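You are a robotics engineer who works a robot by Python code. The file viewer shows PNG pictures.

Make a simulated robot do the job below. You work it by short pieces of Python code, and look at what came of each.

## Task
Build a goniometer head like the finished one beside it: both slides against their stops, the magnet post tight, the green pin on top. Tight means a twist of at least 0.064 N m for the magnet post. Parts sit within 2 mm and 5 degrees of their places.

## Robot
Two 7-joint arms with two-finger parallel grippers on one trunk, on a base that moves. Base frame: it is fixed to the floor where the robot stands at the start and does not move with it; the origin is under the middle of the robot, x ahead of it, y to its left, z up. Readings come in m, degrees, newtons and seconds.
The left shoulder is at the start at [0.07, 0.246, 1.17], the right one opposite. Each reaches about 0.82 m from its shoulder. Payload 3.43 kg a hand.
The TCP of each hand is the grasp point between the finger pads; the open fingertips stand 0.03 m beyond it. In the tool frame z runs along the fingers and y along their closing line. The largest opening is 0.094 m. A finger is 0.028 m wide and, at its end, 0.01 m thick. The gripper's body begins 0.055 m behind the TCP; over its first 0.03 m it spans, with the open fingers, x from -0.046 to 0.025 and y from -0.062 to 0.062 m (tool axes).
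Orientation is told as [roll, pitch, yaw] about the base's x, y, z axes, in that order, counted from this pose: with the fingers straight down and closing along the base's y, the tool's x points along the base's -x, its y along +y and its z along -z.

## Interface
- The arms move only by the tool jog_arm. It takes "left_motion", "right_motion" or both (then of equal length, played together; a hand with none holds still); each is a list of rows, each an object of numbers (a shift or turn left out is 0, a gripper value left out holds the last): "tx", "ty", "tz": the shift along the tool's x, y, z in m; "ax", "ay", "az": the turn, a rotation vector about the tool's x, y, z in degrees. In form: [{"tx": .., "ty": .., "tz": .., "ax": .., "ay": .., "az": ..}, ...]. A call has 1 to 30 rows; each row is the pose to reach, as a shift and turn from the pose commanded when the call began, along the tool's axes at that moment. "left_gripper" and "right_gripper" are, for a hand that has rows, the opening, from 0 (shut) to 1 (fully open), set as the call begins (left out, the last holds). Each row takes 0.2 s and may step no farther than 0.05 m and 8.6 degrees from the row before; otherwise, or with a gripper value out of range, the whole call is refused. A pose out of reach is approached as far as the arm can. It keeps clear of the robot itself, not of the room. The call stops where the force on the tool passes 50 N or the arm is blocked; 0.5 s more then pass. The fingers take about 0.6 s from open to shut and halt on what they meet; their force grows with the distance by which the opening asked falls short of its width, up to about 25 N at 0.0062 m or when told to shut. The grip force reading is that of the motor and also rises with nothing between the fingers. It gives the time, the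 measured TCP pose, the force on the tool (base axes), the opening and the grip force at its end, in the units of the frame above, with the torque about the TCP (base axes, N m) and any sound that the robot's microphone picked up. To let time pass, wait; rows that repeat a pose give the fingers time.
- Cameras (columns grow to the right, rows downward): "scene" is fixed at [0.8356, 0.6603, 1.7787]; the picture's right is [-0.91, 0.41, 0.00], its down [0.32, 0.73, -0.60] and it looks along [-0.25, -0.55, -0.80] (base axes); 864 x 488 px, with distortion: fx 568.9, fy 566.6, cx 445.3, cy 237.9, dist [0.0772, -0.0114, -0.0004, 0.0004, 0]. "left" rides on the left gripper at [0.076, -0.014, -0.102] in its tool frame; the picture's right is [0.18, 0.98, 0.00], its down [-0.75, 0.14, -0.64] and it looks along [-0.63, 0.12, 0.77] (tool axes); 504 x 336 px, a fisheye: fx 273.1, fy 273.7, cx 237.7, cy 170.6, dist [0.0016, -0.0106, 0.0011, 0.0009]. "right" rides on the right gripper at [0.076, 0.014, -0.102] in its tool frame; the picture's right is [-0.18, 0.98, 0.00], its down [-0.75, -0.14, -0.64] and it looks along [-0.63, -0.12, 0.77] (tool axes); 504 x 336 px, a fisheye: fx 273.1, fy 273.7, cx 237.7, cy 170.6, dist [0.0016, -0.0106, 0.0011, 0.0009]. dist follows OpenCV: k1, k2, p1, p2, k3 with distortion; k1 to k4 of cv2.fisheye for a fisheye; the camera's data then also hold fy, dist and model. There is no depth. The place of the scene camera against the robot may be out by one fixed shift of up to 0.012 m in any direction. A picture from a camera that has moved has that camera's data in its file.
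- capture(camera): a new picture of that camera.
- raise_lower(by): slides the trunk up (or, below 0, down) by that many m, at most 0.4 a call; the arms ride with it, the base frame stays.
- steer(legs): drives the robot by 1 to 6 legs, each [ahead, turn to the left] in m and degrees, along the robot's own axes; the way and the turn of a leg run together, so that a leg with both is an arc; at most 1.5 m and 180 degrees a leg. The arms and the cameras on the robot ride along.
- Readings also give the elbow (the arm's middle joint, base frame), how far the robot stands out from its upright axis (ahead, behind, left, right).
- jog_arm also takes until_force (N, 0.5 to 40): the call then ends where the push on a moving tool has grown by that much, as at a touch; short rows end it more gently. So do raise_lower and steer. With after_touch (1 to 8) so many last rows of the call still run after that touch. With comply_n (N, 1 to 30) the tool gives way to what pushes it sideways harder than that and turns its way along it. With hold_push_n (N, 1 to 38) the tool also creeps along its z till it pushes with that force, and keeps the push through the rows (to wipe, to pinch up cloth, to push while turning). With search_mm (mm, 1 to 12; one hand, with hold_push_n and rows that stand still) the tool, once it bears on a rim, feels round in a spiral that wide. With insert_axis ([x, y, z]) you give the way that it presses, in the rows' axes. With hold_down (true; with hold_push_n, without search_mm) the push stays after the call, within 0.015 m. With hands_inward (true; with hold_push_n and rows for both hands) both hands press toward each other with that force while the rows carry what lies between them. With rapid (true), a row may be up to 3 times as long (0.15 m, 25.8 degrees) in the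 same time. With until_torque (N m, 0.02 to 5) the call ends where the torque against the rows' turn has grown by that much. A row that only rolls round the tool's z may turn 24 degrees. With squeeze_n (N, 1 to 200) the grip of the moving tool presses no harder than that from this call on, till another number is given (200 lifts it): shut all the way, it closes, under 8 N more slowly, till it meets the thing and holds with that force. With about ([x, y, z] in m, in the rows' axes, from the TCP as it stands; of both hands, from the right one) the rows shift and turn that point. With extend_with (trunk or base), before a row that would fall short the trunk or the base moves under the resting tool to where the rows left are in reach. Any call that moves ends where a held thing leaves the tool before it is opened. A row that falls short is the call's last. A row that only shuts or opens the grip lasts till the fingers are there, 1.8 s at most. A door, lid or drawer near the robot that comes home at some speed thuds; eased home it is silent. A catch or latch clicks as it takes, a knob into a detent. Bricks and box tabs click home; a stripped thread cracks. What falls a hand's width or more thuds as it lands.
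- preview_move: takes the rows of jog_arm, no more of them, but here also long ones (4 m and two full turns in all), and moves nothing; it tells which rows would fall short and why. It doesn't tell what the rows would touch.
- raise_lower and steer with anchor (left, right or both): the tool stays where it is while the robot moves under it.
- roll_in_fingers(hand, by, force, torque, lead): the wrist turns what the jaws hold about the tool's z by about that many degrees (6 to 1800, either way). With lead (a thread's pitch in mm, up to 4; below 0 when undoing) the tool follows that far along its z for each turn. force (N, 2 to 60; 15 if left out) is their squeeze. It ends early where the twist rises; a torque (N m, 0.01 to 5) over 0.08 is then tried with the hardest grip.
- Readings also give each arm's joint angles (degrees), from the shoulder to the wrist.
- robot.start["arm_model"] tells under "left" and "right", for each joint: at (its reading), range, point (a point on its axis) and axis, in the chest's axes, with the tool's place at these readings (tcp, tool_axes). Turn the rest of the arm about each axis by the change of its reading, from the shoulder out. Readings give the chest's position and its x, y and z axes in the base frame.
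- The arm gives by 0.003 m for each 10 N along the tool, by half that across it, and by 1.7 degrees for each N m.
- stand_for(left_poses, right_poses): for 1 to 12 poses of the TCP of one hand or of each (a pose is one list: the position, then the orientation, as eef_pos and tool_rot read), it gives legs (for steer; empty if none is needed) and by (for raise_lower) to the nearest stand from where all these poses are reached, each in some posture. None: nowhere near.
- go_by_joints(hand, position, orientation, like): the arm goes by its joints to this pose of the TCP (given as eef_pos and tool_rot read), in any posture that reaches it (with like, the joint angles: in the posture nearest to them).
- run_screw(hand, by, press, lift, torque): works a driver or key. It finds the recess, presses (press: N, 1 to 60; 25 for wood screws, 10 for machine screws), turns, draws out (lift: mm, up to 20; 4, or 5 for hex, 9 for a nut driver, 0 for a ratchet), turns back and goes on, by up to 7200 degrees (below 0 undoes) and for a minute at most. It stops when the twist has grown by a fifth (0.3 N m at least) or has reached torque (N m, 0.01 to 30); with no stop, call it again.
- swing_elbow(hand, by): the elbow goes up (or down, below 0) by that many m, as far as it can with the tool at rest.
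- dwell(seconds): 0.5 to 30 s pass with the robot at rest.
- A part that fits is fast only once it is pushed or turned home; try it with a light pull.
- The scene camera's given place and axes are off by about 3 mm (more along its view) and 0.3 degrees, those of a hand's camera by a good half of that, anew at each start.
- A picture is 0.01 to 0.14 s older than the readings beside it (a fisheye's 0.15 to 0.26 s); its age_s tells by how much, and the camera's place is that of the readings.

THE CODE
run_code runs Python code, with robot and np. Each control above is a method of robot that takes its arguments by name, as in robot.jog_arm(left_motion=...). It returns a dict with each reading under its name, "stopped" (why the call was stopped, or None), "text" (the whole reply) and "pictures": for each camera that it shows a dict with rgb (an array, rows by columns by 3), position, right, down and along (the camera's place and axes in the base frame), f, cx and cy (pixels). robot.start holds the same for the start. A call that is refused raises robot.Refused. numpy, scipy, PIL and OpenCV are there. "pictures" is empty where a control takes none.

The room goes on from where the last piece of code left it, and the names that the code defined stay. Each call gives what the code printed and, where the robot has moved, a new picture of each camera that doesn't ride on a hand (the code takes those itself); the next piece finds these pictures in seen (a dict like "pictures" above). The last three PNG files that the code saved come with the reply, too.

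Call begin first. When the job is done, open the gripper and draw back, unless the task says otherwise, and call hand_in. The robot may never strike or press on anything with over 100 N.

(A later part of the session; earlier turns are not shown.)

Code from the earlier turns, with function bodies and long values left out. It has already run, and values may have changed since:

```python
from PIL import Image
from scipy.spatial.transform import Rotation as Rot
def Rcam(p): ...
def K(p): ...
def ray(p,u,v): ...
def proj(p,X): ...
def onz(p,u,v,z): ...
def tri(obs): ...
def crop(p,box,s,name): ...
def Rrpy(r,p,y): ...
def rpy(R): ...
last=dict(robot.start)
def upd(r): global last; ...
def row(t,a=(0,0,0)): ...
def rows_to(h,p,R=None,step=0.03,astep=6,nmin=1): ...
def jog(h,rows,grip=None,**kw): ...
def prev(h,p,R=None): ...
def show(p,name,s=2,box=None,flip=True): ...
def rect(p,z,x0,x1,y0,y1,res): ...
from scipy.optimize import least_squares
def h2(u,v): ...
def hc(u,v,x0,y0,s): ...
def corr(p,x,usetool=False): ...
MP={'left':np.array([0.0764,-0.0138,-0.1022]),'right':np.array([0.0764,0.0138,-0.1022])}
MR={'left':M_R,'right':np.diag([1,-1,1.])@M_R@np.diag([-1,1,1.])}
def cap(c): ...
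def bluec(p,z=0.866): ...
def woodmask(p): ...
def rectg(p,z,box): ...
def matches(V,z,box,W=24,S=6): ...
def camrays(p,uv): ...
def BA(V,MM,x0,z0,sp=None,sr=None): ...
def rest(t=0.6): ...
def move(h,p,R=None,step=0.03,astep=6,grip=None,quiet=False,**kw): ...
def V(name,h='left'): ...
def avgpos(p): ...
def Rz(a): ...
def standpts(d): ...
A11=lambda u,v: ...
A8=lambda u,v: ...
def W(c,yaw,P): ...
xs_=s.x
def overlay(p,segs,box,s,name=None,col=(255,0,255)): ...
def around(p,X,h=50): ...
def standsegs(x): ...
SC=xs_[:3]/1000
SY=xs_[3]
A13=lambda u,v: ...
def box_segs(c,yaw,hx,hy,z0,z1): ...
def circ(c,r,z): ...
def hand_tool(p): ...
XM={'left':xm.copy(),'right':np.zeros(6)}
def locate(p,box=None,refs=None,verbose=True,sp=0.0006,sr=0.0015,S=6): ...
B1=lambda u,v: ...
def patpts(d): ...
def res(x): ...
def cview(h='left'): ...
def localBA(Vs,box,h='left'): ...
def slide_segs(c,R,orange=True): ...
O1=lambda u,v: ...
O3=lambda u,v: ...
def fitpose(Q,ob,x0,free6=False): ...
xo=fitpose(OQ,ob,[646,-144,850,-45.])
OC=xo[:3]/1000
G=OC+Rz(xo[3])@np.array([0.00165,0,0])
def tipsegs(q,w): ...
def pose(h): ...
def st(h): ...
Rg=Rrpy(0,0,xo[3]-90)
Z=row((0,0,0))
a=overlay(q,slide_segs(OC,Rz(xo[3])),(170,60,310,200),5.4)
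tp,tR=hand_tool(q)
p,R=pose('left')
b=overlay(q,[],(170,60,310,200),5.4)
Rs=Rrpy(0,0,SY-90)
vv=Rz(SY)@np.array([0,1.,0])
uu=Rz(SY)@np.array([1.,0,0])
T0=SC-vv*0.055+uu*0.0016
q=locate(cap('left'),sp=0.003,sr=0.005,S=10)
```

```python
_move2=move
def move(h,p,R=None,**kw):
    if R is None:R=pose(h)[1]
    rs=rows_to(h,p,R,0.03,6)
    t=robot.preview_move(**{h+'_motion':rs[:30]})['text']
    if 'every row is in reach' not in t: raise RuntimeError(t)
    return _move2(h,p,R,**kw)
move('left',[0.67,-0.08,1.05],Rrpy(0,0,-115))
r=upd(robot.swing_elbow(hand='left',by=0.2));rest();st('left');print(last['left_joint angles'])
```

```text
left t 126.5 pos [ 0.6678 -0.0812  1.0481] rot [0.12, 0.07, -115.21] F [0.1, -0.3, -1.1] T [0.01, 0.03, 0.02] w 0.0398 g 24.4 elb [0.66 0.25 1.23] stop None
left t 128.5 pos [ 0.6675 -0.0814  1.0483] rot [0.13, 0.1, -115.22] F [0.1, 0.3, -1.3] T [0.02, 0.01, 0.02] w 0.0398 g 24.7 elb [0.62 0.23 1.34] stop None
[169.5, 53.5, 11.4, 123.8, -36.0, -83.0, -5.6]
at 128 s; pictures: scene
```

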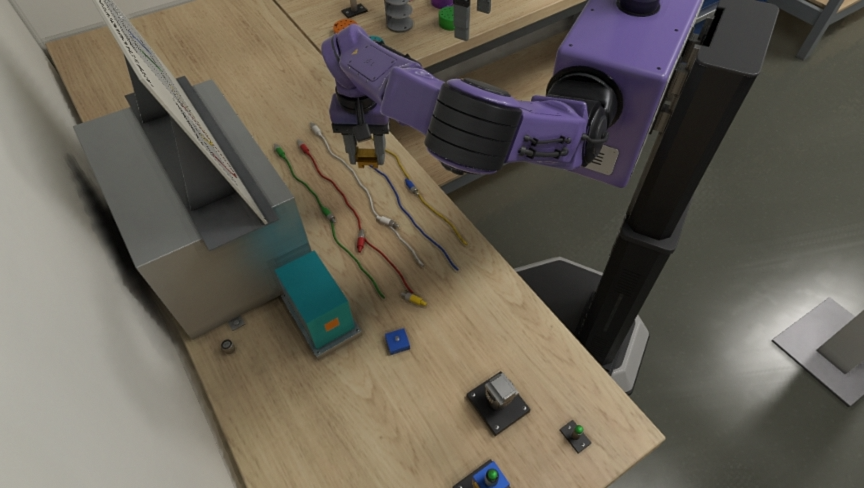

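```python
r=upd(robot.steer(legs=[[0,60]])); print(r['stopped'],r['robot x, y, heading']); rest(); st('left')
move('left',[T0[0],T0[1],1.0],Rs)
print(last['left_joint angles'])
q=locate(cap('left'),sp=0.002,sr=0.004,S=8)
overlay(q,standsegs(xs_),(130,0,350,220),4.5,'a.png');
```

```text
None [0.1665, 0.03, 9.4]
left t 132.3 pos [0.5177 0.4042 1.0486] rot [0.09, 0.08, -55.64] F [-0.5, -0.1, -2.2] T [-0.01, 0.02, 0.03] w 0.0398 g 24.7 elb [0.22 0.52 1.34] stop None
left t 134.5 pos [0.6283 0.3247 0.9994] rot [0.09, -0.11, -79.67] F [0.2, -0.2, -2.3] T [-0.01, -0.01, -0.02] w 0.0398 g 24.6 elb [0.36 0.47 1.33] stop None
[135.3, 35.9, 35.8, 103.8, -36.7, -74.1, -26.0]
locate n 288 med 0.18 d [ 0.31 -1.33  0.23] [0.16 0.1  0.05]
at 134 s; pictures: scene, a.png
```

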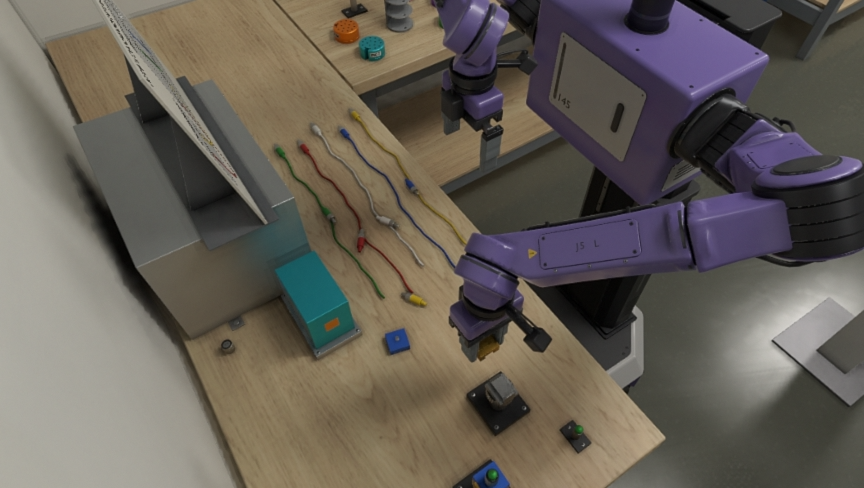

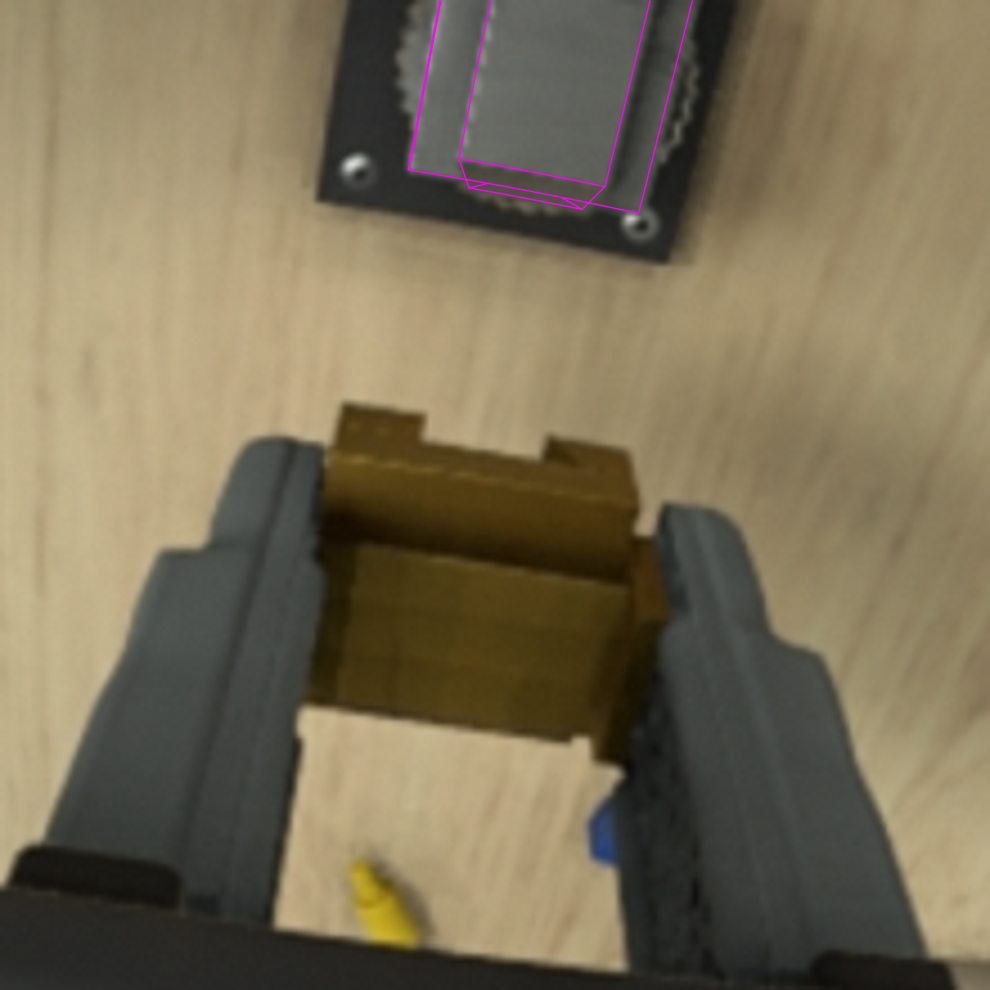

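```python
def toolview(p):
    h=p['hand'];q=dict(p); Rm=MR[h]@Rot.from_rotvec(XM[h][3:6]).as_matrix(); q['position']=MP[h]+MR[h]@XM[h][:3]; q['right'],q['down'],q['along']=Rm.T; return q
H1=lambda u,v:hc(u,v,130,0,4.5)
h=18
obh=[(P,H1(*uv)) for P,uv in [((-h,h,0),(343,402)),((h,h,0),(631,449)),((-h,h,15),(331,456)),((h,h,15),(639,503)),((-7.3,h,0),(426,415)),((7.3,h,0),(546,435)),((22,10.5,27),(668,617)),((22,-10.5,27),(620,764)),((h,-h,15),(572,741)),((-h,-h,15),(302,706))]]
tv=toolview(q)
Rn=Rs.T@Rz(SY)   # nominal slide axes in the tool
def fithand(tv,obh,Rn,x0,zprior=None,rp=1.0):
    def res(x):
        R=Rn@Rot.from_rotvec(np.radians(x[3:6])).as_matrix()
        o=np.concatenate([proj(tv,x[:3]/1000+R@np.array(P)/1000)[0]-uv for P,uv in obh])
        return np.r_[o,x[3:6]/rp*0.4,[] if zprior is None else (x[2]-zprior)/0.4*0.4]
    s=least_squares(res,np.r_[x0,0,0,0.]); print(s.x.round(2),'rms',np.sqrt(np.mean(s.fun[:2*len(obh)]**2)).round(2))
    return s.x[:3]/1000,Rn@Rot.from_rotvec(np.radians(s.x[3:6])).as_matrix()
fithand(tv,obh,Rn,[0,-2,35.5]); hp,hR=fithand(tv,obh,Rn,[0,-2,35.5],35.7,0.4)
h_=18
def partpose(q):
    tp,tR=hand_tool(q); return tp+tR@hp,tR@hR
def rel(q,C=None,Y=None):
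    C=SC if C is None else C; Y=SY if Y is None else Y
    c,R=partpose(q); return (Rz(Y).T@(c-C)*1000),Rot.from_matrix(Rz(Y).T@R).as_euler('xyz',degrees=True)
def goto_rel(q,target,C=None,Y=None,rot=True,step=0.005,**kw):
    # move so that the held part's origin is at target (mm, stand axes), from the located view q
    C=SC if C is None else C; Y=SY if Y is None else Y
    tp,tR=hand_tool(q); Rt=Rz(Y)@hR.T if rot else tR; pt=C+Rz(Y)@np.array(target)/1000-Rt@hp
    t=tR.T@(pt-tp); a=np.degrees(Rot.from_matrix(tR.T@Rt).as_rotvec()); n=max(1,int(np.ceil(np.linalg.norm(t)/step)))
    r=jog('left',[row(t*(i+1)/n,a*(i+1)/n) for i in range(n)],**kw); s_=r['stopped']; d=rest(0.8); 
    print('stop',s_,'F',(Rz(Y).T@np.array(d['left_wrist_force'])).round(1),'T',(Rz(Y).T@np.array(d['left_torque'])).round(2),'w',d['left_width'])
    q=locate(cap('left'),sp=0.0012,sr=0.003); print('rel',*[v.round(2) for v in rel(q,C,Y)]); return q
print(rel(q))
q=goto_rel(q,[0,-50,1.2],until_force=5)
q=goto_rel(q,[0,-41,1.2],until_force=5)
overlay(q,standsegs(xs_)+slide_segs(*partpose(q)),(170,20,310,180),6,'a.png');
```

```text
[-1.74 -1.   37.98  0.13 -0.44  0.69] rms 0.37
[-1.17 -1.21 36.88  0.06 -0.17  0.49] rms 0.46
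(array([ -1.6931567 , -56.29394181,  43.56821341]), array([ 0.12130084, -0.19138159,  0.56743385]))
stop None F [-0.2 -0.1 -1.3] T [ 0.02  0.01 -0.01] w 0.0398
locate n 320 med 0.19 d [-0.66 -1.25  0.43] [0.1  0.07 0.05]
rel [  2.23 -49.9    0.84] [ 0.14 -0.16  0.07]
stop None F [ 0.1 -0.7 -2.5] T [ 0.03 -0.02  0.02] w 0.0398
locate n 336 med 0.19 d [ 0.61 -0.91 -0.61] [0.11 0.05 0.04]
rel [ -0.15 -41.35   1.25] [-0.31  0.13  0.09]
at 139 s; pictures: scene, a.png
```

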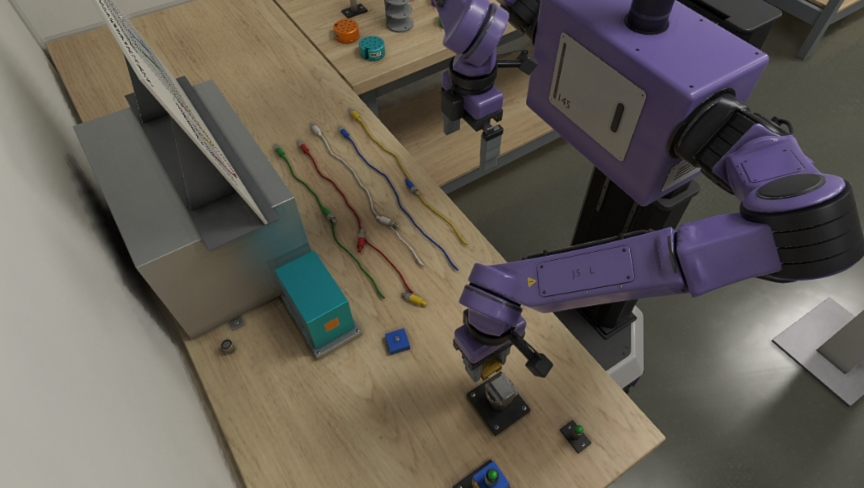

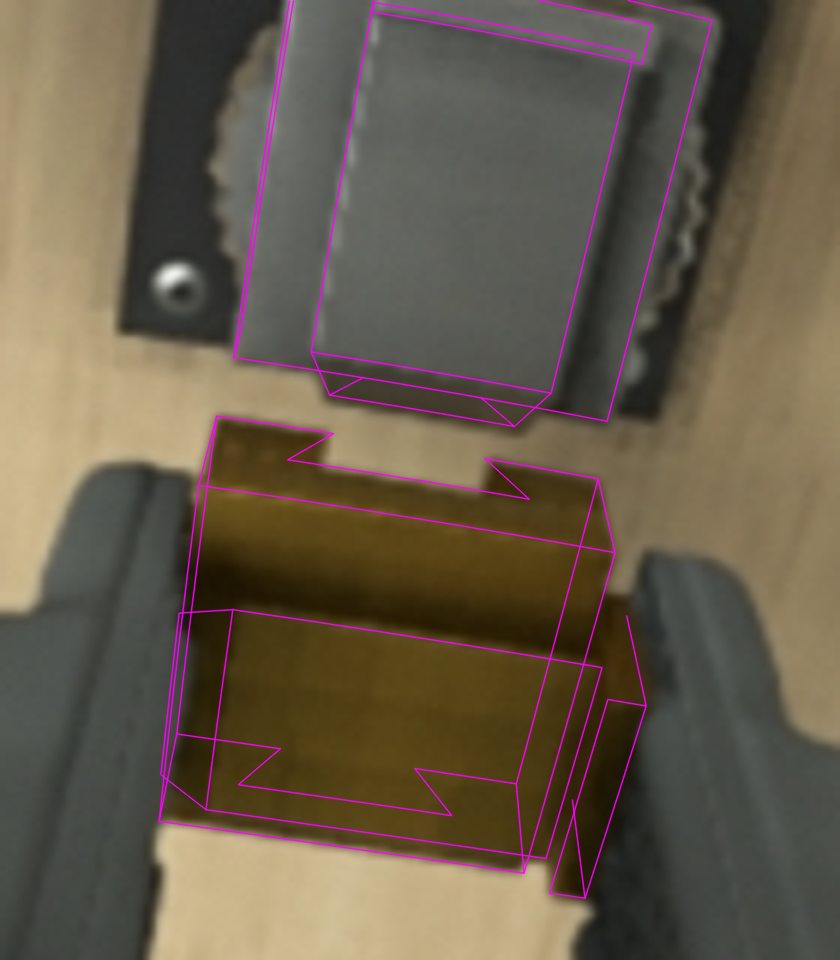

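```python
q=goto_rel(q,[0,-33.3,0.9],rot=False,step=0.001,until_force=3)
a=overlay(q,[],(170,20,310,180),5)
Image.fromarray(a).save('a.png')
```

```text
stop stopped in row 8 (left hand): the force on the tool changed by as much as was asked; the commanded pose now lies on the row's line, as far along as the tool got F [ 1.2 -1.6 -1.6] T [-0.05  0.03 -0.02] w 0.0398
locate n 328 med 0.19 d [-0.23 -0.43 -0.08] [0.09 0.12 0.1 ]
rel [ -0.85 -37.12   1.28] [-0.4   0.12  0.05]
at 142 s; pictures: scene, a.png
```

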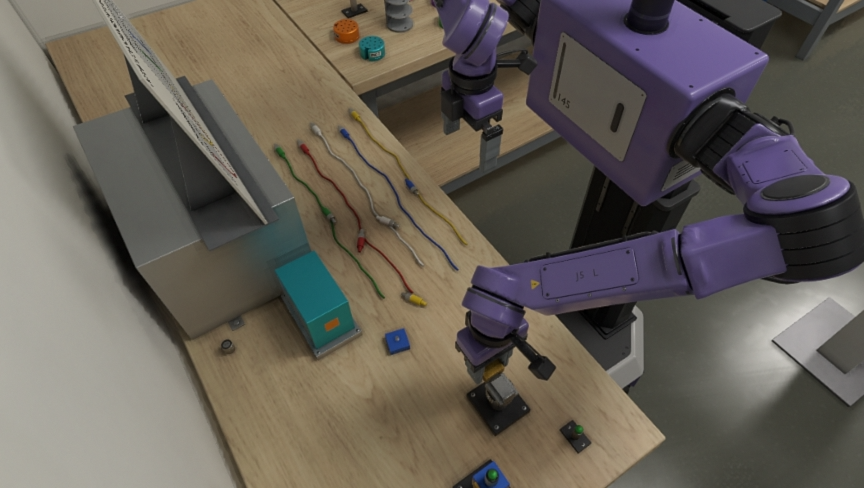

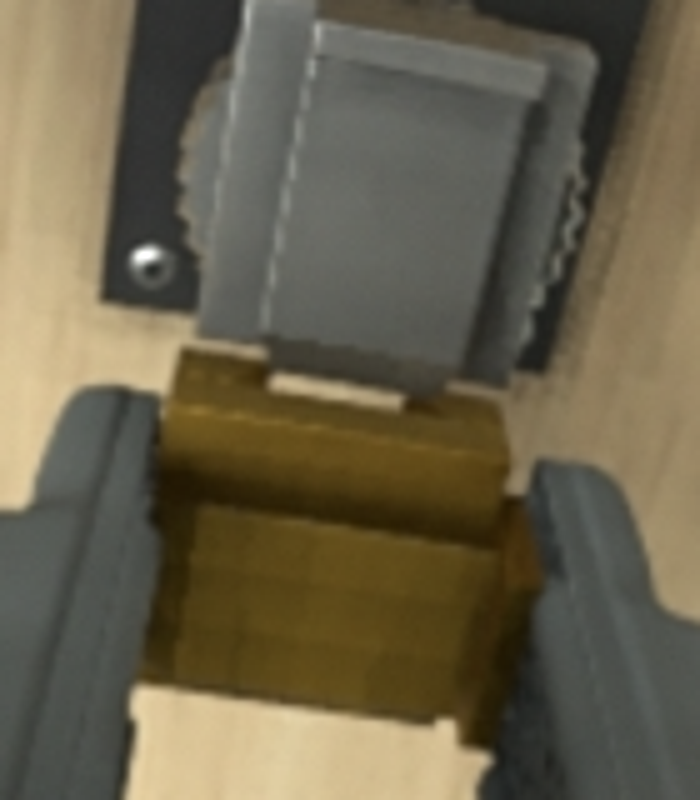

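```python
q=goto_rel(q,[0,-42,1.2],step=0.002)
q=goto_rel(q,[0,-42,13],step=0.003)
q=goto_rel(q,[0,-12,13],step=0.004,until_force=5)
q=goto_rel(q,[0,-12,3],rot=False,step=0.001,until_force=4)
a=overlay(q,standsegs(xs_)+slide_segs(*partpose(q)),(170,20,310,180),5,'a.png')
```

```text
stop None F [-0.4 -1.1 -1.5] T [ 0.01 -0.05  0.  ] w 0.0398
locate n 332 med 0.19 d [-0.61 -0.61  0.07] [0.13 0.16 0.01]
rel [  0.84 -41.23   1.62] [0.27 0.27 0.04]
stop None F [-0.1  0.1 -2.1] T [ 0.05 -0.01  0.  ] w 0.0398
locate n 329 med 0.19 d [-0.5  -0.8  -0.31] [0.13 0.08 0.07]
rel [ -0.31 -41.81  12.52] [-0.05 -0.17  0.08]
stop None F [ 0.1  0.3 -2.2] T [-0.03 -0.    0.  ] w 0.0398
locate n 339 med 0.17 d [ 0.12 -0.72 -0.07] [ 0.06 -0.03 -0.04]
rel [  0.22 -11.99  13.08] [-0.05 -0.17  0.08]
stop stopped in row 11 (left hand): the force on the tool changed by as much as was asked; the commanded pose now lies on the row's line, as far along as the tool got F [ 0.3  0.  -1.5] T [ 0.02 -0.01  0.02] w 0.0398
locate n 339 med 0.19 d [ 0.57 -1.33 -0.35] [ 0.08  0.06 -0.01]
rel [ -0.16 -12.78   6.22] [-0.05 -0.17  0.07]
at 152 s; pictures: scene, a.png
```

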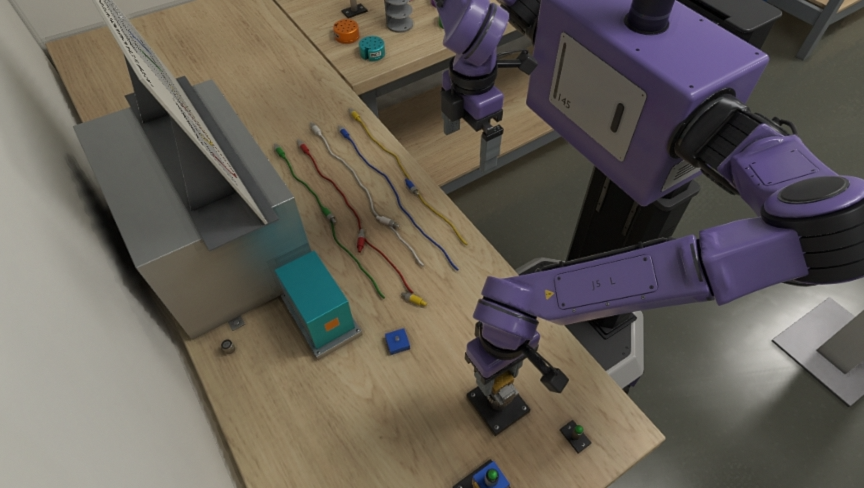

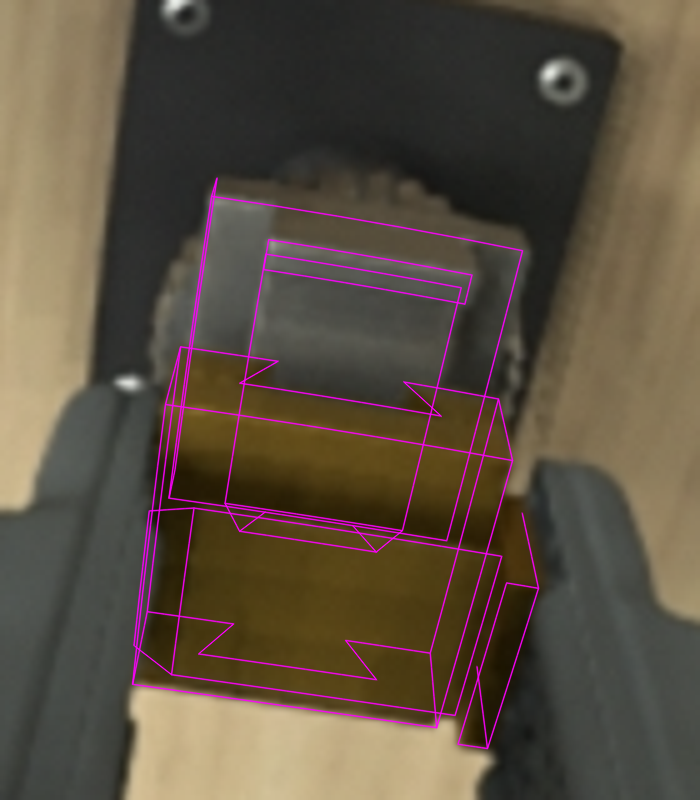

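```python
def nudge(d,Y=None,n=2,C=None,**kw):
    # shift by d (mm, stand axes) from the commanded pose
    Y=SY if Y is None else Y
    tR=pose('left')[1]; t=tR.T@Rz(Y)@np.array(d,float)/1000
    r=jog('left',[row(t*(i+1)/n) for i in range(n)],**kw); s_=r['stopped']; d=rest(1.0)
    print('stop',s_ and s_[:60],'F',(Rz(Y).T@np.array(d['left_wrist_force'])).round(1),'T',(Rz(Y).T@np.array(d['left_torque'])).round(2),'w',d['left_width'],end=' ')
    for l in r['text'].split('\n'):
        if 'sound' in l.lower() or 'heard' in l.lower(): print(l,end=' ')
    q=locate(cap('left'),sp=0.0012,sr=0.003,verbose=False); print('rel',*[v.round(2) for v in rel(q,C,Y)]); return q
q=nudge([0,0,-1]);q=nudge([0,0,-1]);print(last['text']);print(rest(2)['text'])
```

```text
stop None F [0.3 0.6 2.8] T [-0.01 -0.06  0.02] w 0.0398 rel [  0.06 -12.62   6.04] [ 0.23  0.05 -0.46]
stop None F [0.4 0.5 5.2] T [ 0.03 -0.03 -0.01] w 0.0398 rel [  0.13 -12.61   6.03] [ 0.22  0.   -0.46]
taken
clock: 157.8
left_eef_pos: [0.623, 0.3678, 0.9621]
left_tool_rot: [-0.1, 0.1, -80.7]
left_wrist_force: [-0.3, 0.6, 3.8]
left_mean force: [-0.66, 0.07, 4.52]
left_torque: [0.01, 0.0, -0.01]
left_width: 0.0398
left_grasp_force: 25.4
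left_joint angles: [133.0, 39.8, 30.9, 103.3, -41.7, -69.7, -32.7]
left_elbow: [0.3551, 0.4844, 1.3156]
right_eef_pos: [0.5268, 0.0515, 1.1393]
right_tool_rot: [0.0, -0.1, 9.3]
right_wrist_force: [-0.1, 0.2, 0.2]
right_mean force: [0.12, 0.04, -0.11]
right_torque: [0.01, -0.02, 0.0]
right_width: 0.0939
right_grasp_force: 0.1
right_joint angles: [140.5, 26.9, 69.5, 114.8, 104.6, 94.3, -133.2]
right_elbow: [0.4712, -0.2787, 1.375]
trunk travel left (down, up): [-0.751, 0.089]
robot x, y, heading: [0.1665, 0.03, 9.4]
stands out: [0.564, 0.272, 0.5, 0.421]
chest position: [0.1686, 0.0305, 1.1715]
chest axes: [[0.9865, 0.1635, 0.0005], [-0.1635, 0.9865, 0.0001], [-0.0004, -0.0002, 1.0]]
at 158 s; pictures: scene
```

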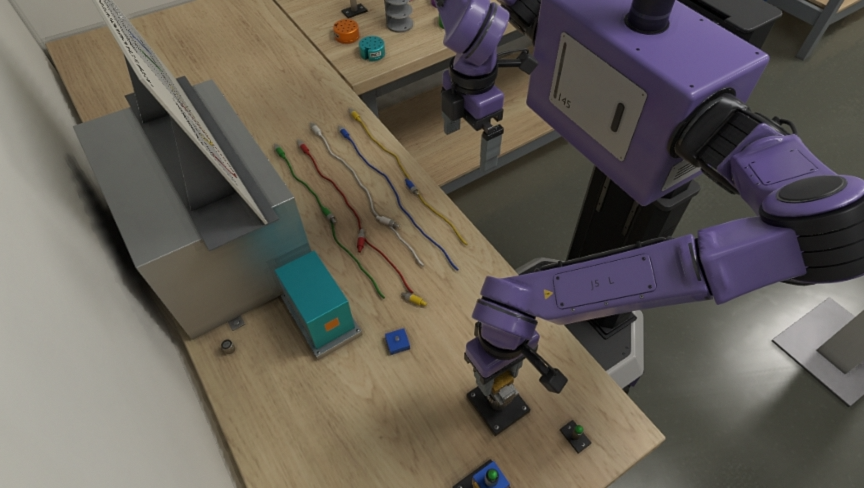

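```python
def rest(t=0.6):
    r=upd(robot.dwell(seconds=t))
    for h in('left','right'):
        if h+'_mean force' in r: r[h+'_wrist_force']=r[h+'_mean force']; last[h+'_wrist_force']=r[h+'_mean force']
    return r
def fithand(tv,obh,Rn,x0,zprior=None,rp=1.0,zs=0.05,scale=False):
    def res(x):
        R=Rn@Rot.from_rotvec(np.radians(x[3:6])).as_matrix()
        o=np.concatenate([proj(tv,x[:3]/1000+R@np.array(P)*(1+x[6])/1000)[0]-uv for P,uv in obh])
        return np.r_[o,x[3:6]/rp*0.4,x[6]/(0.02 if scale else 1e-5)*0.4,[] if zprior is None else (x[2]-zprior)/zs*0.4]
    s=least_squares(res,np.r_[x0,0,0,0.,0]); print(s.x.round(3),'rms',np.sqrt(np.mean(s.fun[:2*len(obh)]**2)).round(2))
    return s.x[:3]/1000,Rn@Rot.from_rotvec(np.radians(s.x[3:6])).as_matrix()
hp,hR=fithand(tv,obh,Rn,[0,-2,35.5],35.9,0.4,scale=True)
q=nudge([0,0,8])
q=goto_rel(q,[0,-42,13],step=0.004)
q=goto_rel(q,[0,-41,0.7],step=0.003,until_force=5)
q=goto_rel(q,[0,-38,0.7],rot=False,step=0.001)
a=overlay(q,standsegs(xs_)+slide_segs(*partpose(q)),(170,20,310,180),5,'a.png')
```

```text
[-0.589 -1.26  35.901  0.061 -0.129  0.459 -0.015] rms 0.39
stop None F [ 0.2 -0.2 -1.7] T [ 0.01 -0.   -0.05] w 0.0398 rel [ -0.18 -11.82  11.83] [ 0.21  0.21 -0.45]
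stop None F [ 0.2 -0.1 -1.8] T [-0.02  0.03  0.01] w 0.0398
locate n 332 med 0.19 d [ 0.69 -1.18 -0.16] [0.05 0.17 0.11]
rel [ -0.3  -41.78  13.22] [-0.02 -0.19  0.06]
stop None F [-0.1 -0.1 -1.8] T [-0.02  0.01  0.03] w 0.0398
locate n 331 med 0.17 d [-0.   -0.64  0.39] [ 0.02  0.05 -0.02]
rel [  0.73 -41.39   0.88] [-0.03 -0.19  0.06]
stop None F [-0.   0.1 -1.3] T [ 0.02 -0.01  0.01] w 0.0398
locate n 332 med 0.2 d [-0.31 -0.73  0.47] [-0.01  0.12  0.12]
rel [ -0.51 -38.05   0.51] [-0.03 -0.19  0.07]
at 167 s; pictures: scene, a.png
```

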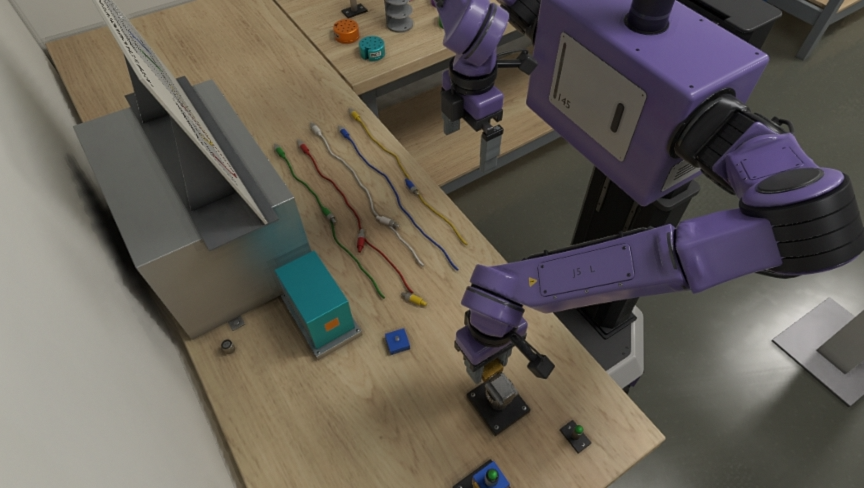

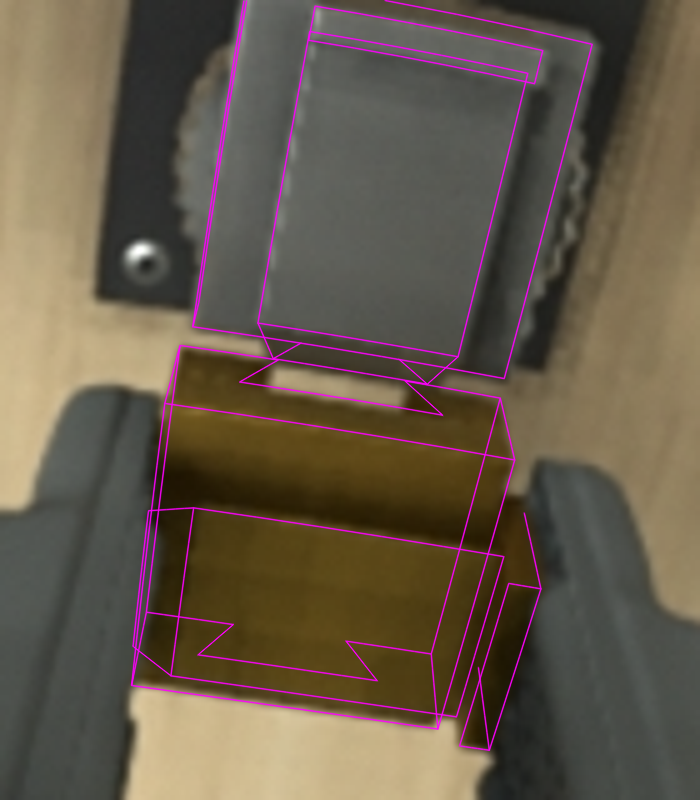

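```python
q=nudge([0.4,4.5,0.1],n=5,until_force=5)
a=overlay(q,[],(170,20,310,180),5,'a.png')
```

```text
stop None F [ 0.4 -0.4 -2.2] T [-0.04  0.01 -0.02] w 0.0398 rel [ -0.19 -33.8    0.83] [-0.06 -0.22  0.04]
at 169 s; pictures: scene, a.png
```

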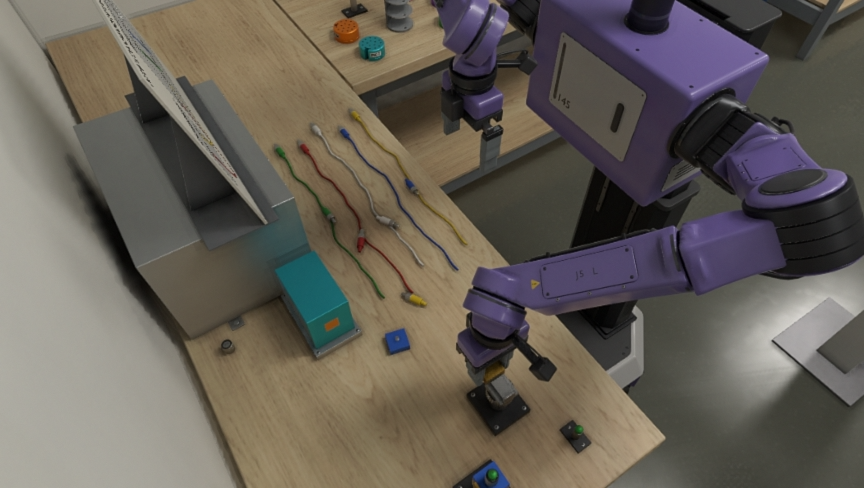

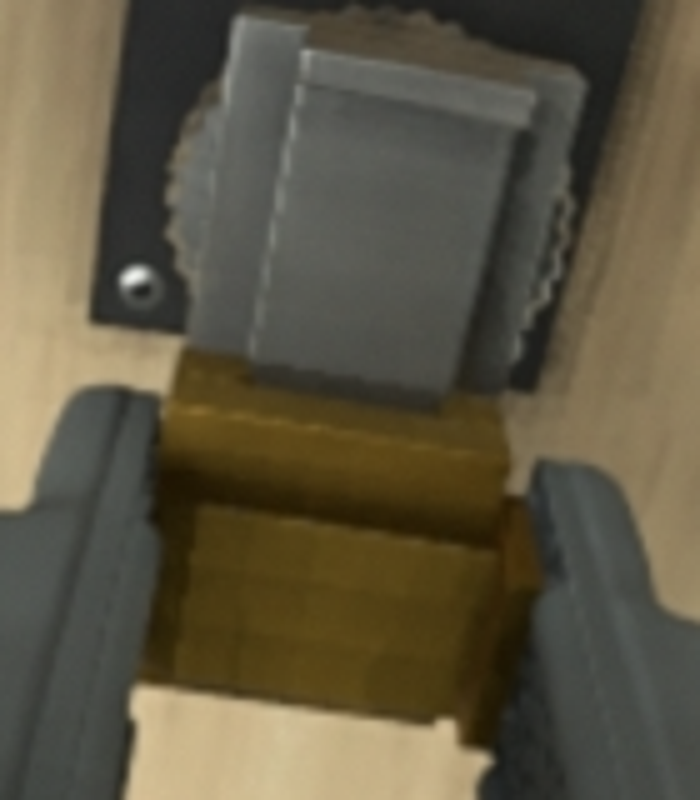

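```python
q=nudge([0,5,-0.5],n=5,until_force=6)
if not last['stopped'] and rel(q)[0][1]>-30:
    q=nudge([0,8,0],n=6,until_force=6)
a=overlay(q,[],(170,20,310,180),5,'a.png')
```

```text
stop None F [ 2.2 -0.7 -2.4] T [-0.04 -0.05 -0.05] w 0.0398 rel [  0.13 -28.07   0.27] [-0.08 -0.26  0.  ]
stop None F [ 0.  -0.2 -1.9] T [-0.03 -0.04 -0.02] w 0.0398 rel [  0.24 -19.79   0.31] [-0.03 -0.18  0.07]
at 174 s; pictures: scene, a.png
```

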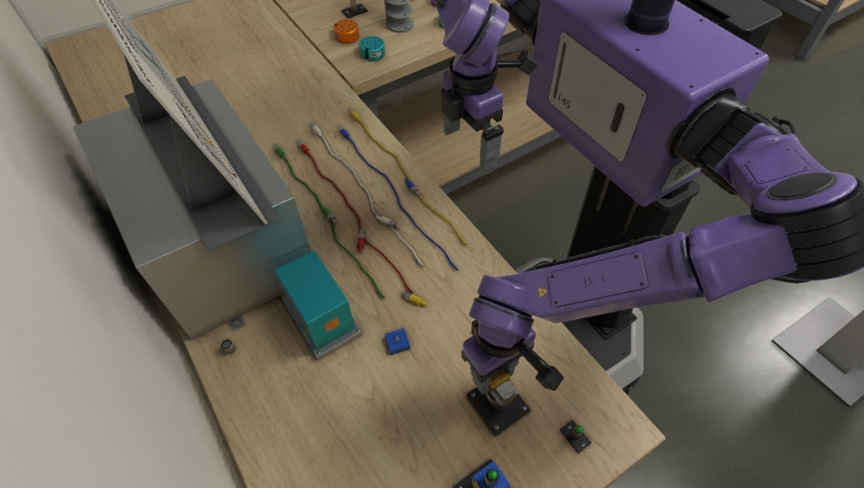

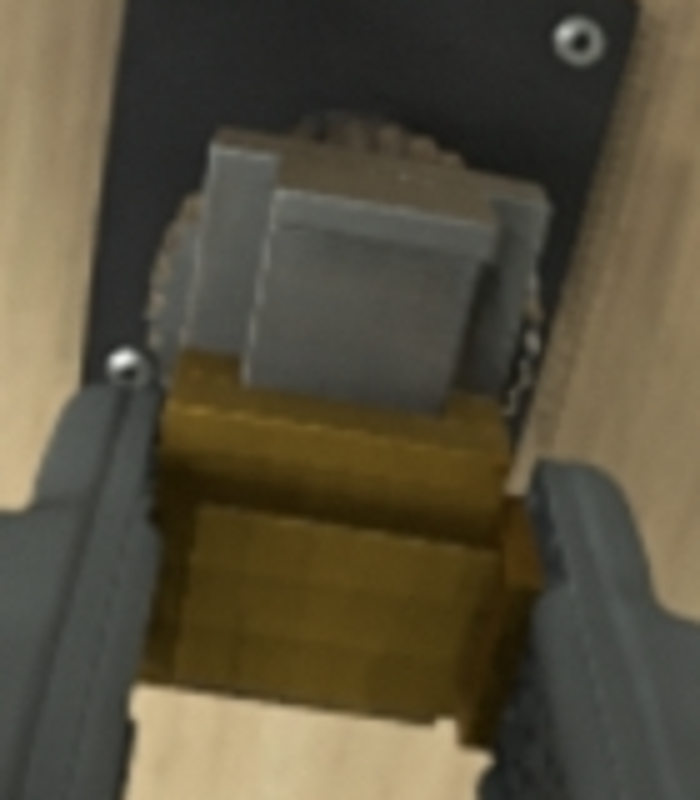

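```python
q=nudge([0,13,0],n=10,until_force=6)
q=nudge([0,9,0],n=12,until_force=8)
print(last['text'])
a=overlay(q,[],(170,20,310,180),5,'a.png')
```

```text
stop None F [ 3.  -1.1 -3.2] T [-0.03 -0.07  0.04] w 0.0398 rel [ 0.44 -7.5   0.54] [-0.09 -0.27  0.07]
stop None F [ 0.1 -3.7 -2.4] T [-0.08 -0.01  0.07] w 0.0398 rel [ 0.29 -0.65  0.18] [-0.25 -0.17  0.18]
taken
at 181 s; pictures: scene, a.png
```

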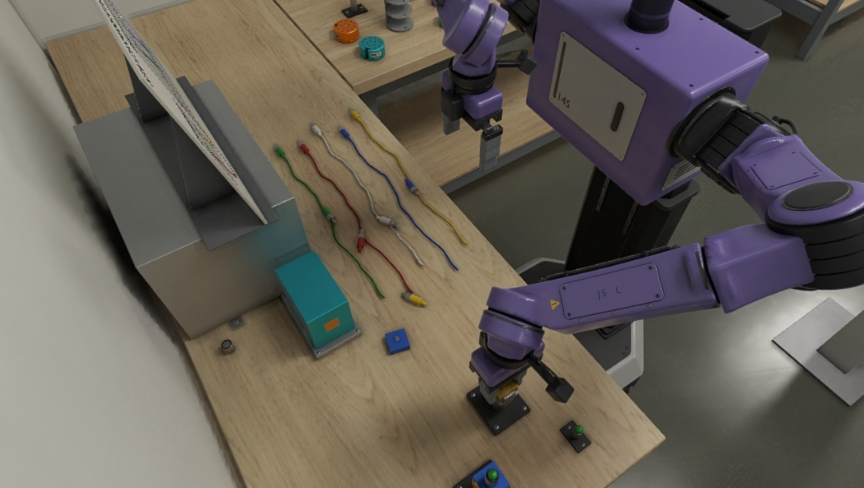

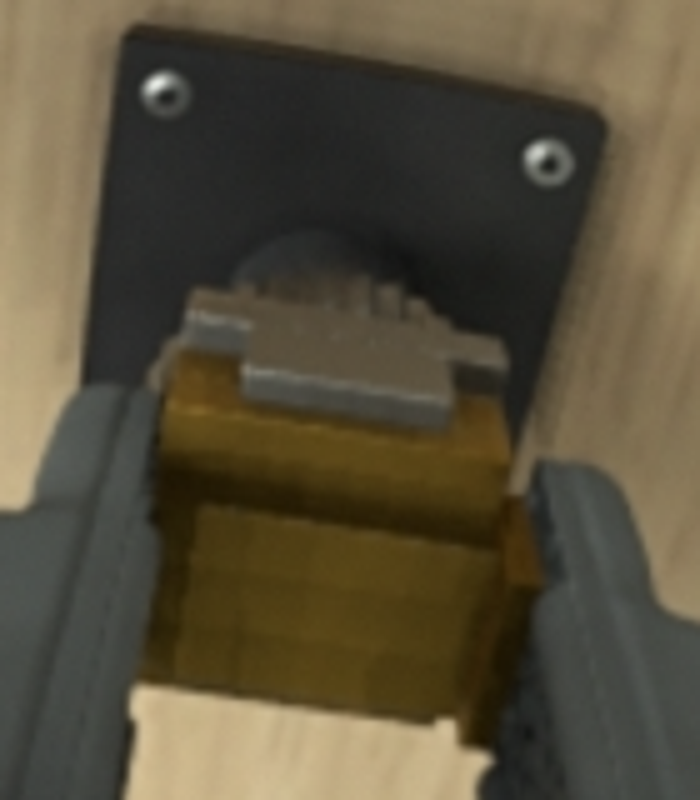

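```python
def nudge(d,Y=None,n=2,C=None,**kw):
    Y=SY if Y is None else Y
    tR=pose('left')[1]; t=tR.T@Rz(Y)@np.array(d,float)/1000
    r=jog('left',[row(t*(i+1)/n) for i in range(n)],**kw); s_=r['stopped']; d=rest(1.0)
    print('stop',s_ and s_[:60],'F',(Rz(Y).T@np.array(d['left_wrist_force'])).round(1),'T',(Rz(Y).T@np.array(d['left_torque'])).round(2),'w',d['left_width'],end=' ')
    for rr in (r,d):
        for k in rr:
            if k not in known: print('**',k,rr[k],end=' ')
    q=locate(cap('left'),sp=0.0012,sr=0.003,verbose=False); print('rel',*[v.round(2) for v in rel(q,C,Y)]); return q
known={k for k in last if not any(w in k.lower() for w in('sound','heard','micro'))}; print([k for k in last if k not in robot.start])
for i in range(2): q=nudge([0,0.8,0])
a=overlay(q,[],(170,20,310,180),5,'a.png')
```

```text
["left joints allow a turn about the tool's z of", 'taken', 'left_mean force', 'right_mean force', 'left hand out of reach, approached as far as the arm can', 'stopped in row 8 (left hand)', 'stopped in row 11 (left hand)']
stop None F [ 0.9 -6.5 -3.1] T [-0.14 -0.03  0.09] w 0.0398 rel [ 0.3  -0.65  0.22] [-0.39 -0.21  0.25]
stop None F [ 2.6 -8.  -3.5] T [-0.2 -0.1  0.1] w 0.0398 rel [ 0.31 -0.67  0.26] [-0.42 -0.31  0.27]
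at 184 s; pictures: scene, a.png
```

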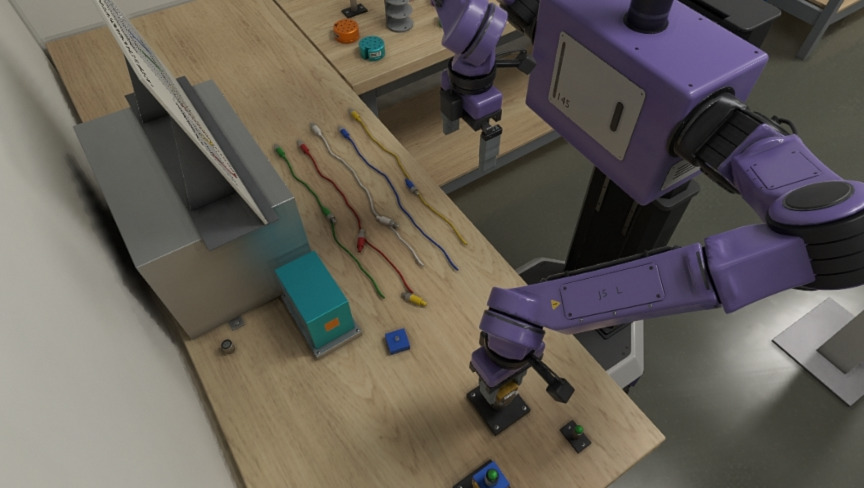

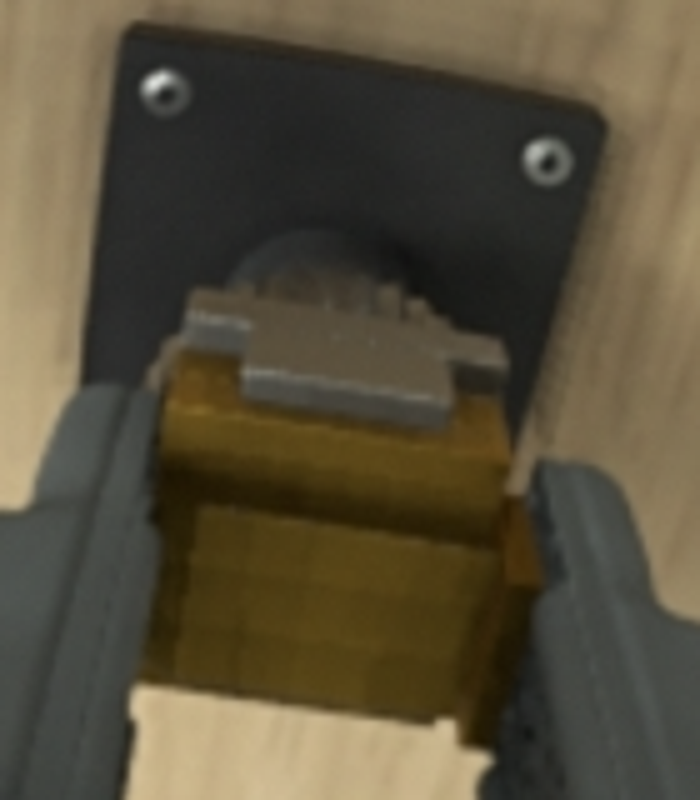

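```python
q=nudge([0.5,-2.5,-0.3]);q=nudge([0,-1.2,0]);q=nudge([0,-1.2,0])
```

```text
stop None F [ 0.6 -4.3 -0.8] T [-0.07  0.02  0.08] w 0.0398 rel [ 0.28 -0.66  0.12] [-0.21 -0.18  0.17]
stop None F [-0.4 -1.  -1.9] T [-0.05  0.01  0.  ] w 0.0398 rel [ 0.45 -0.66  0.3 ] [-0.11 -0.17  0.09]
stop None F [ 0.4  0.3 -2. ] T [-0.02  0.    0.03] w 0.0398 rel [ 0.38 -1.29  0.36] [-0.01 -0.2   0.08]
at 189 s; pictures: scene
```

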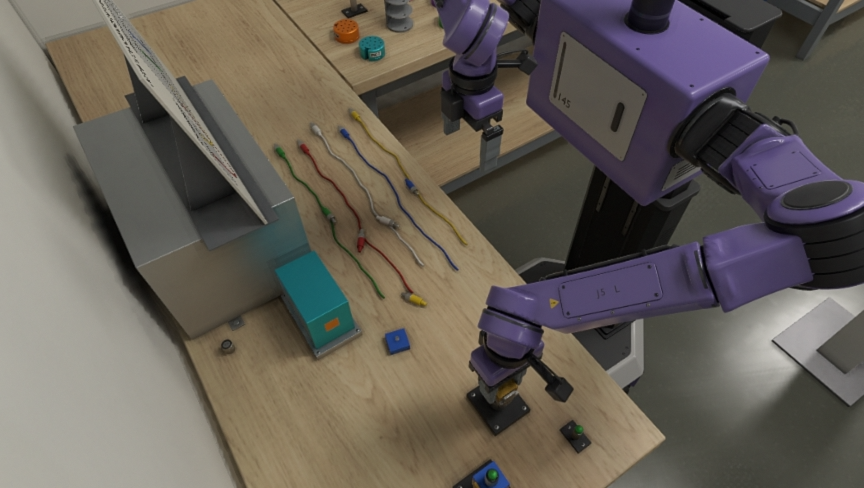

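```python
q=nudge([0,2.0,-0.3])
jog('left',[Z]*5,grip=0.62);rest();st('left')
p,R=pose('left');move('left',p+[0,0,0.04],R,step=0.006)
q=locate(cap('left'))
a=overlay(q,slide_segs(SC,Rz(SY)),around(q,SC+[0,0,.01],55),7,'a.png')
```

```text
stop None F [ 0.6 -2.4 -0.9] T [-0.06 -0.01 -0.03] w 0.0398 rel [ 0.45 -0.66 -0.01] [-0.14 -0.22  0.11]
left t 192.2 pos [0.6212 0.379  0.9546] rot [0.13, -0.35, -80.11] F [-0.13, 0.21, -0.1] T [0.0, 0.0, 0.02] w 0.0585 g 0.1 elb [0.35 0.49 1.31] stop None
left t 194.6 pos [0.62   0.3806 0.9959] rot [0.13, -0.21, -80.1] F [0.01, 0.32, -0.14] T [0.02, -0.03, -0.02] w 0.0585 g 0.1 elb [0.33 0.49 1.33] stop None
locate n 382 med 0.23 d [ 0.14 -0.97 -1.03] [0.01 0.06 0.05]
at 195 s; pictures: scene, a.png
```

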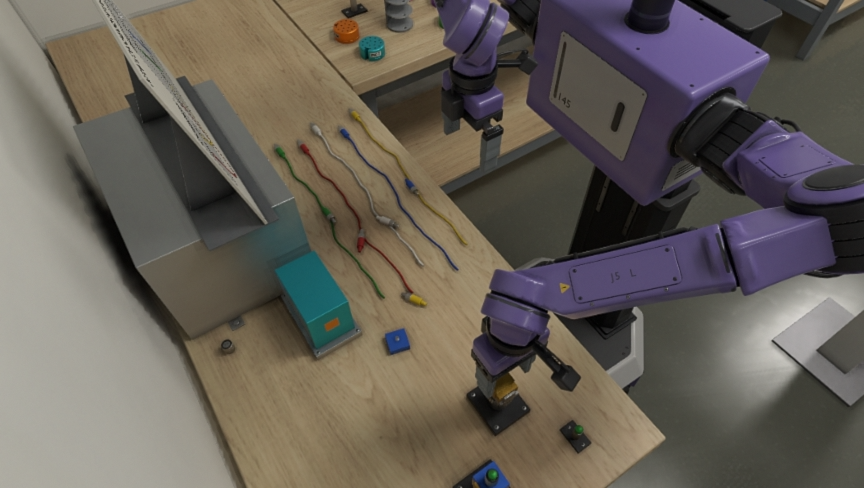

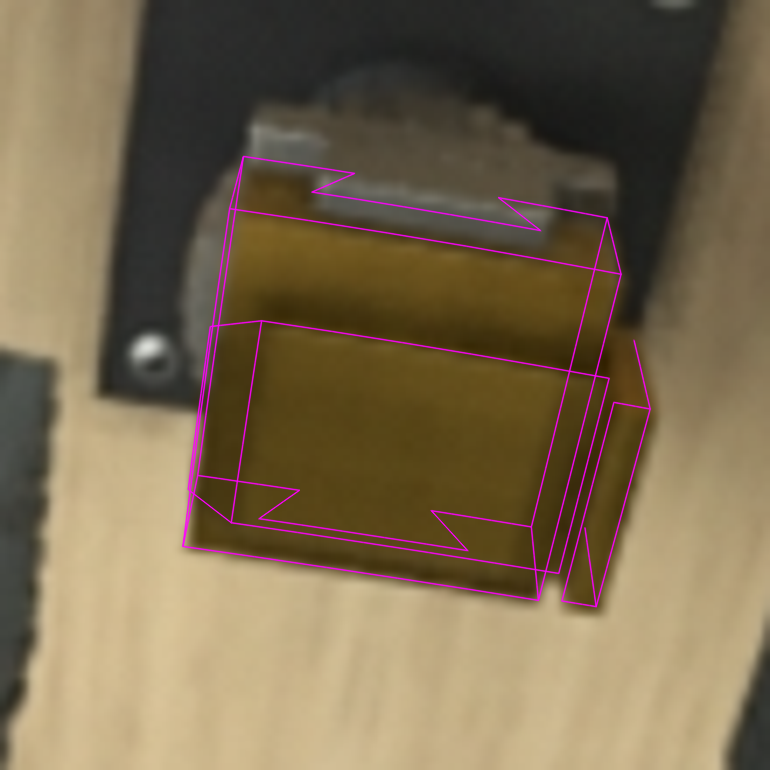

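```python
move('left',[0.60,0.37,1.03],Rrpy(0,0,-30),grip=0.8)
move('left',[0.595,0.373,0.99],Rrpy(0,-10,SY))
F0=locate(cap('left'))
move('left',[0.592,0.373,0.975],Rrpy(0,-38,SY),step=0.015)
F1=locate(cap('left'))
Image.fromarray(np.hstack([overlay(F,slide_segs(SC,Rz(SY)),around(F,SC+[0,0,.01],48),7.5) for F in (F0,F1)])).save('a.png')
crop(F1,(185,50,295,160),9,'b.png')
move('left',[0.60,0.36,1.03],Rrpy(0,-10,SY))
move('left',[0.70,0.215,1.0],Rrpy(0,0,0))
B0=locate(cap('left'));show(B0,'c.png')
```

```text
left t 197.5 pos [0.5999 0.3688 1.0291] rot [-0.08, 0.21, -29.86] F [0.15, 0.13, -0.01] T [0.01, -0.04, 0.01] w 0.0761 g 0.0 elb [0.32 0.45 1.38] stop None
left t 199.9 pos [0.597  0.3744 0.9901] rot [-0.09, -10.13, 10.3] F [0.21, -0.13, 0.01] T [0.0, -0.02, 0.0] w 0.0761 g 0.0 elb [0.32 0.42 1.4 ] stop None
locate n 217 med 0.2 d [-0.44 -0.64 -0.49] [ 0.02 -0.08 -0.03]
left t 202.0 pos [0.5916 0.3716 0.9745] rot [0.12, -38.13, 10.35] F [-0.03, 0.09, 0.21] T [0.0, 0.02, 0.01] w 0.0761 g 0.1 elb [0.35 0.23 1.41] stop None
locate n 79 med 0.18 d [-0.87 -0.57 -0.13] [ 0.08  0.01 -0.12]
left t 204.1 pos [0.5999 0.3601 1.03  ] rot [0.06, -9.78, 10.04] F [0.07, -0.13, 0.05] T [-0.01, 0.03, -0.02] w 0.0761 g 0.2 elb [0.3  0.42 1.4 ] stop None
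left t 206.5 pos [0.6985 0.2159 0.9999] rot [0.08, -0.05, 0.31] F [0.17, 0.22, 0.3] T [0.02, 0.01, 0.03] w 0.0761 g 0.1 elb [0.43 0.34 1.34] stop None
locate n 240 med 0.27 d [ 0.99  0.66 -0.74] [-0.04  0.01 -0.07]
at 207 s; pictures: scene, a.png, b.png, c.png
```

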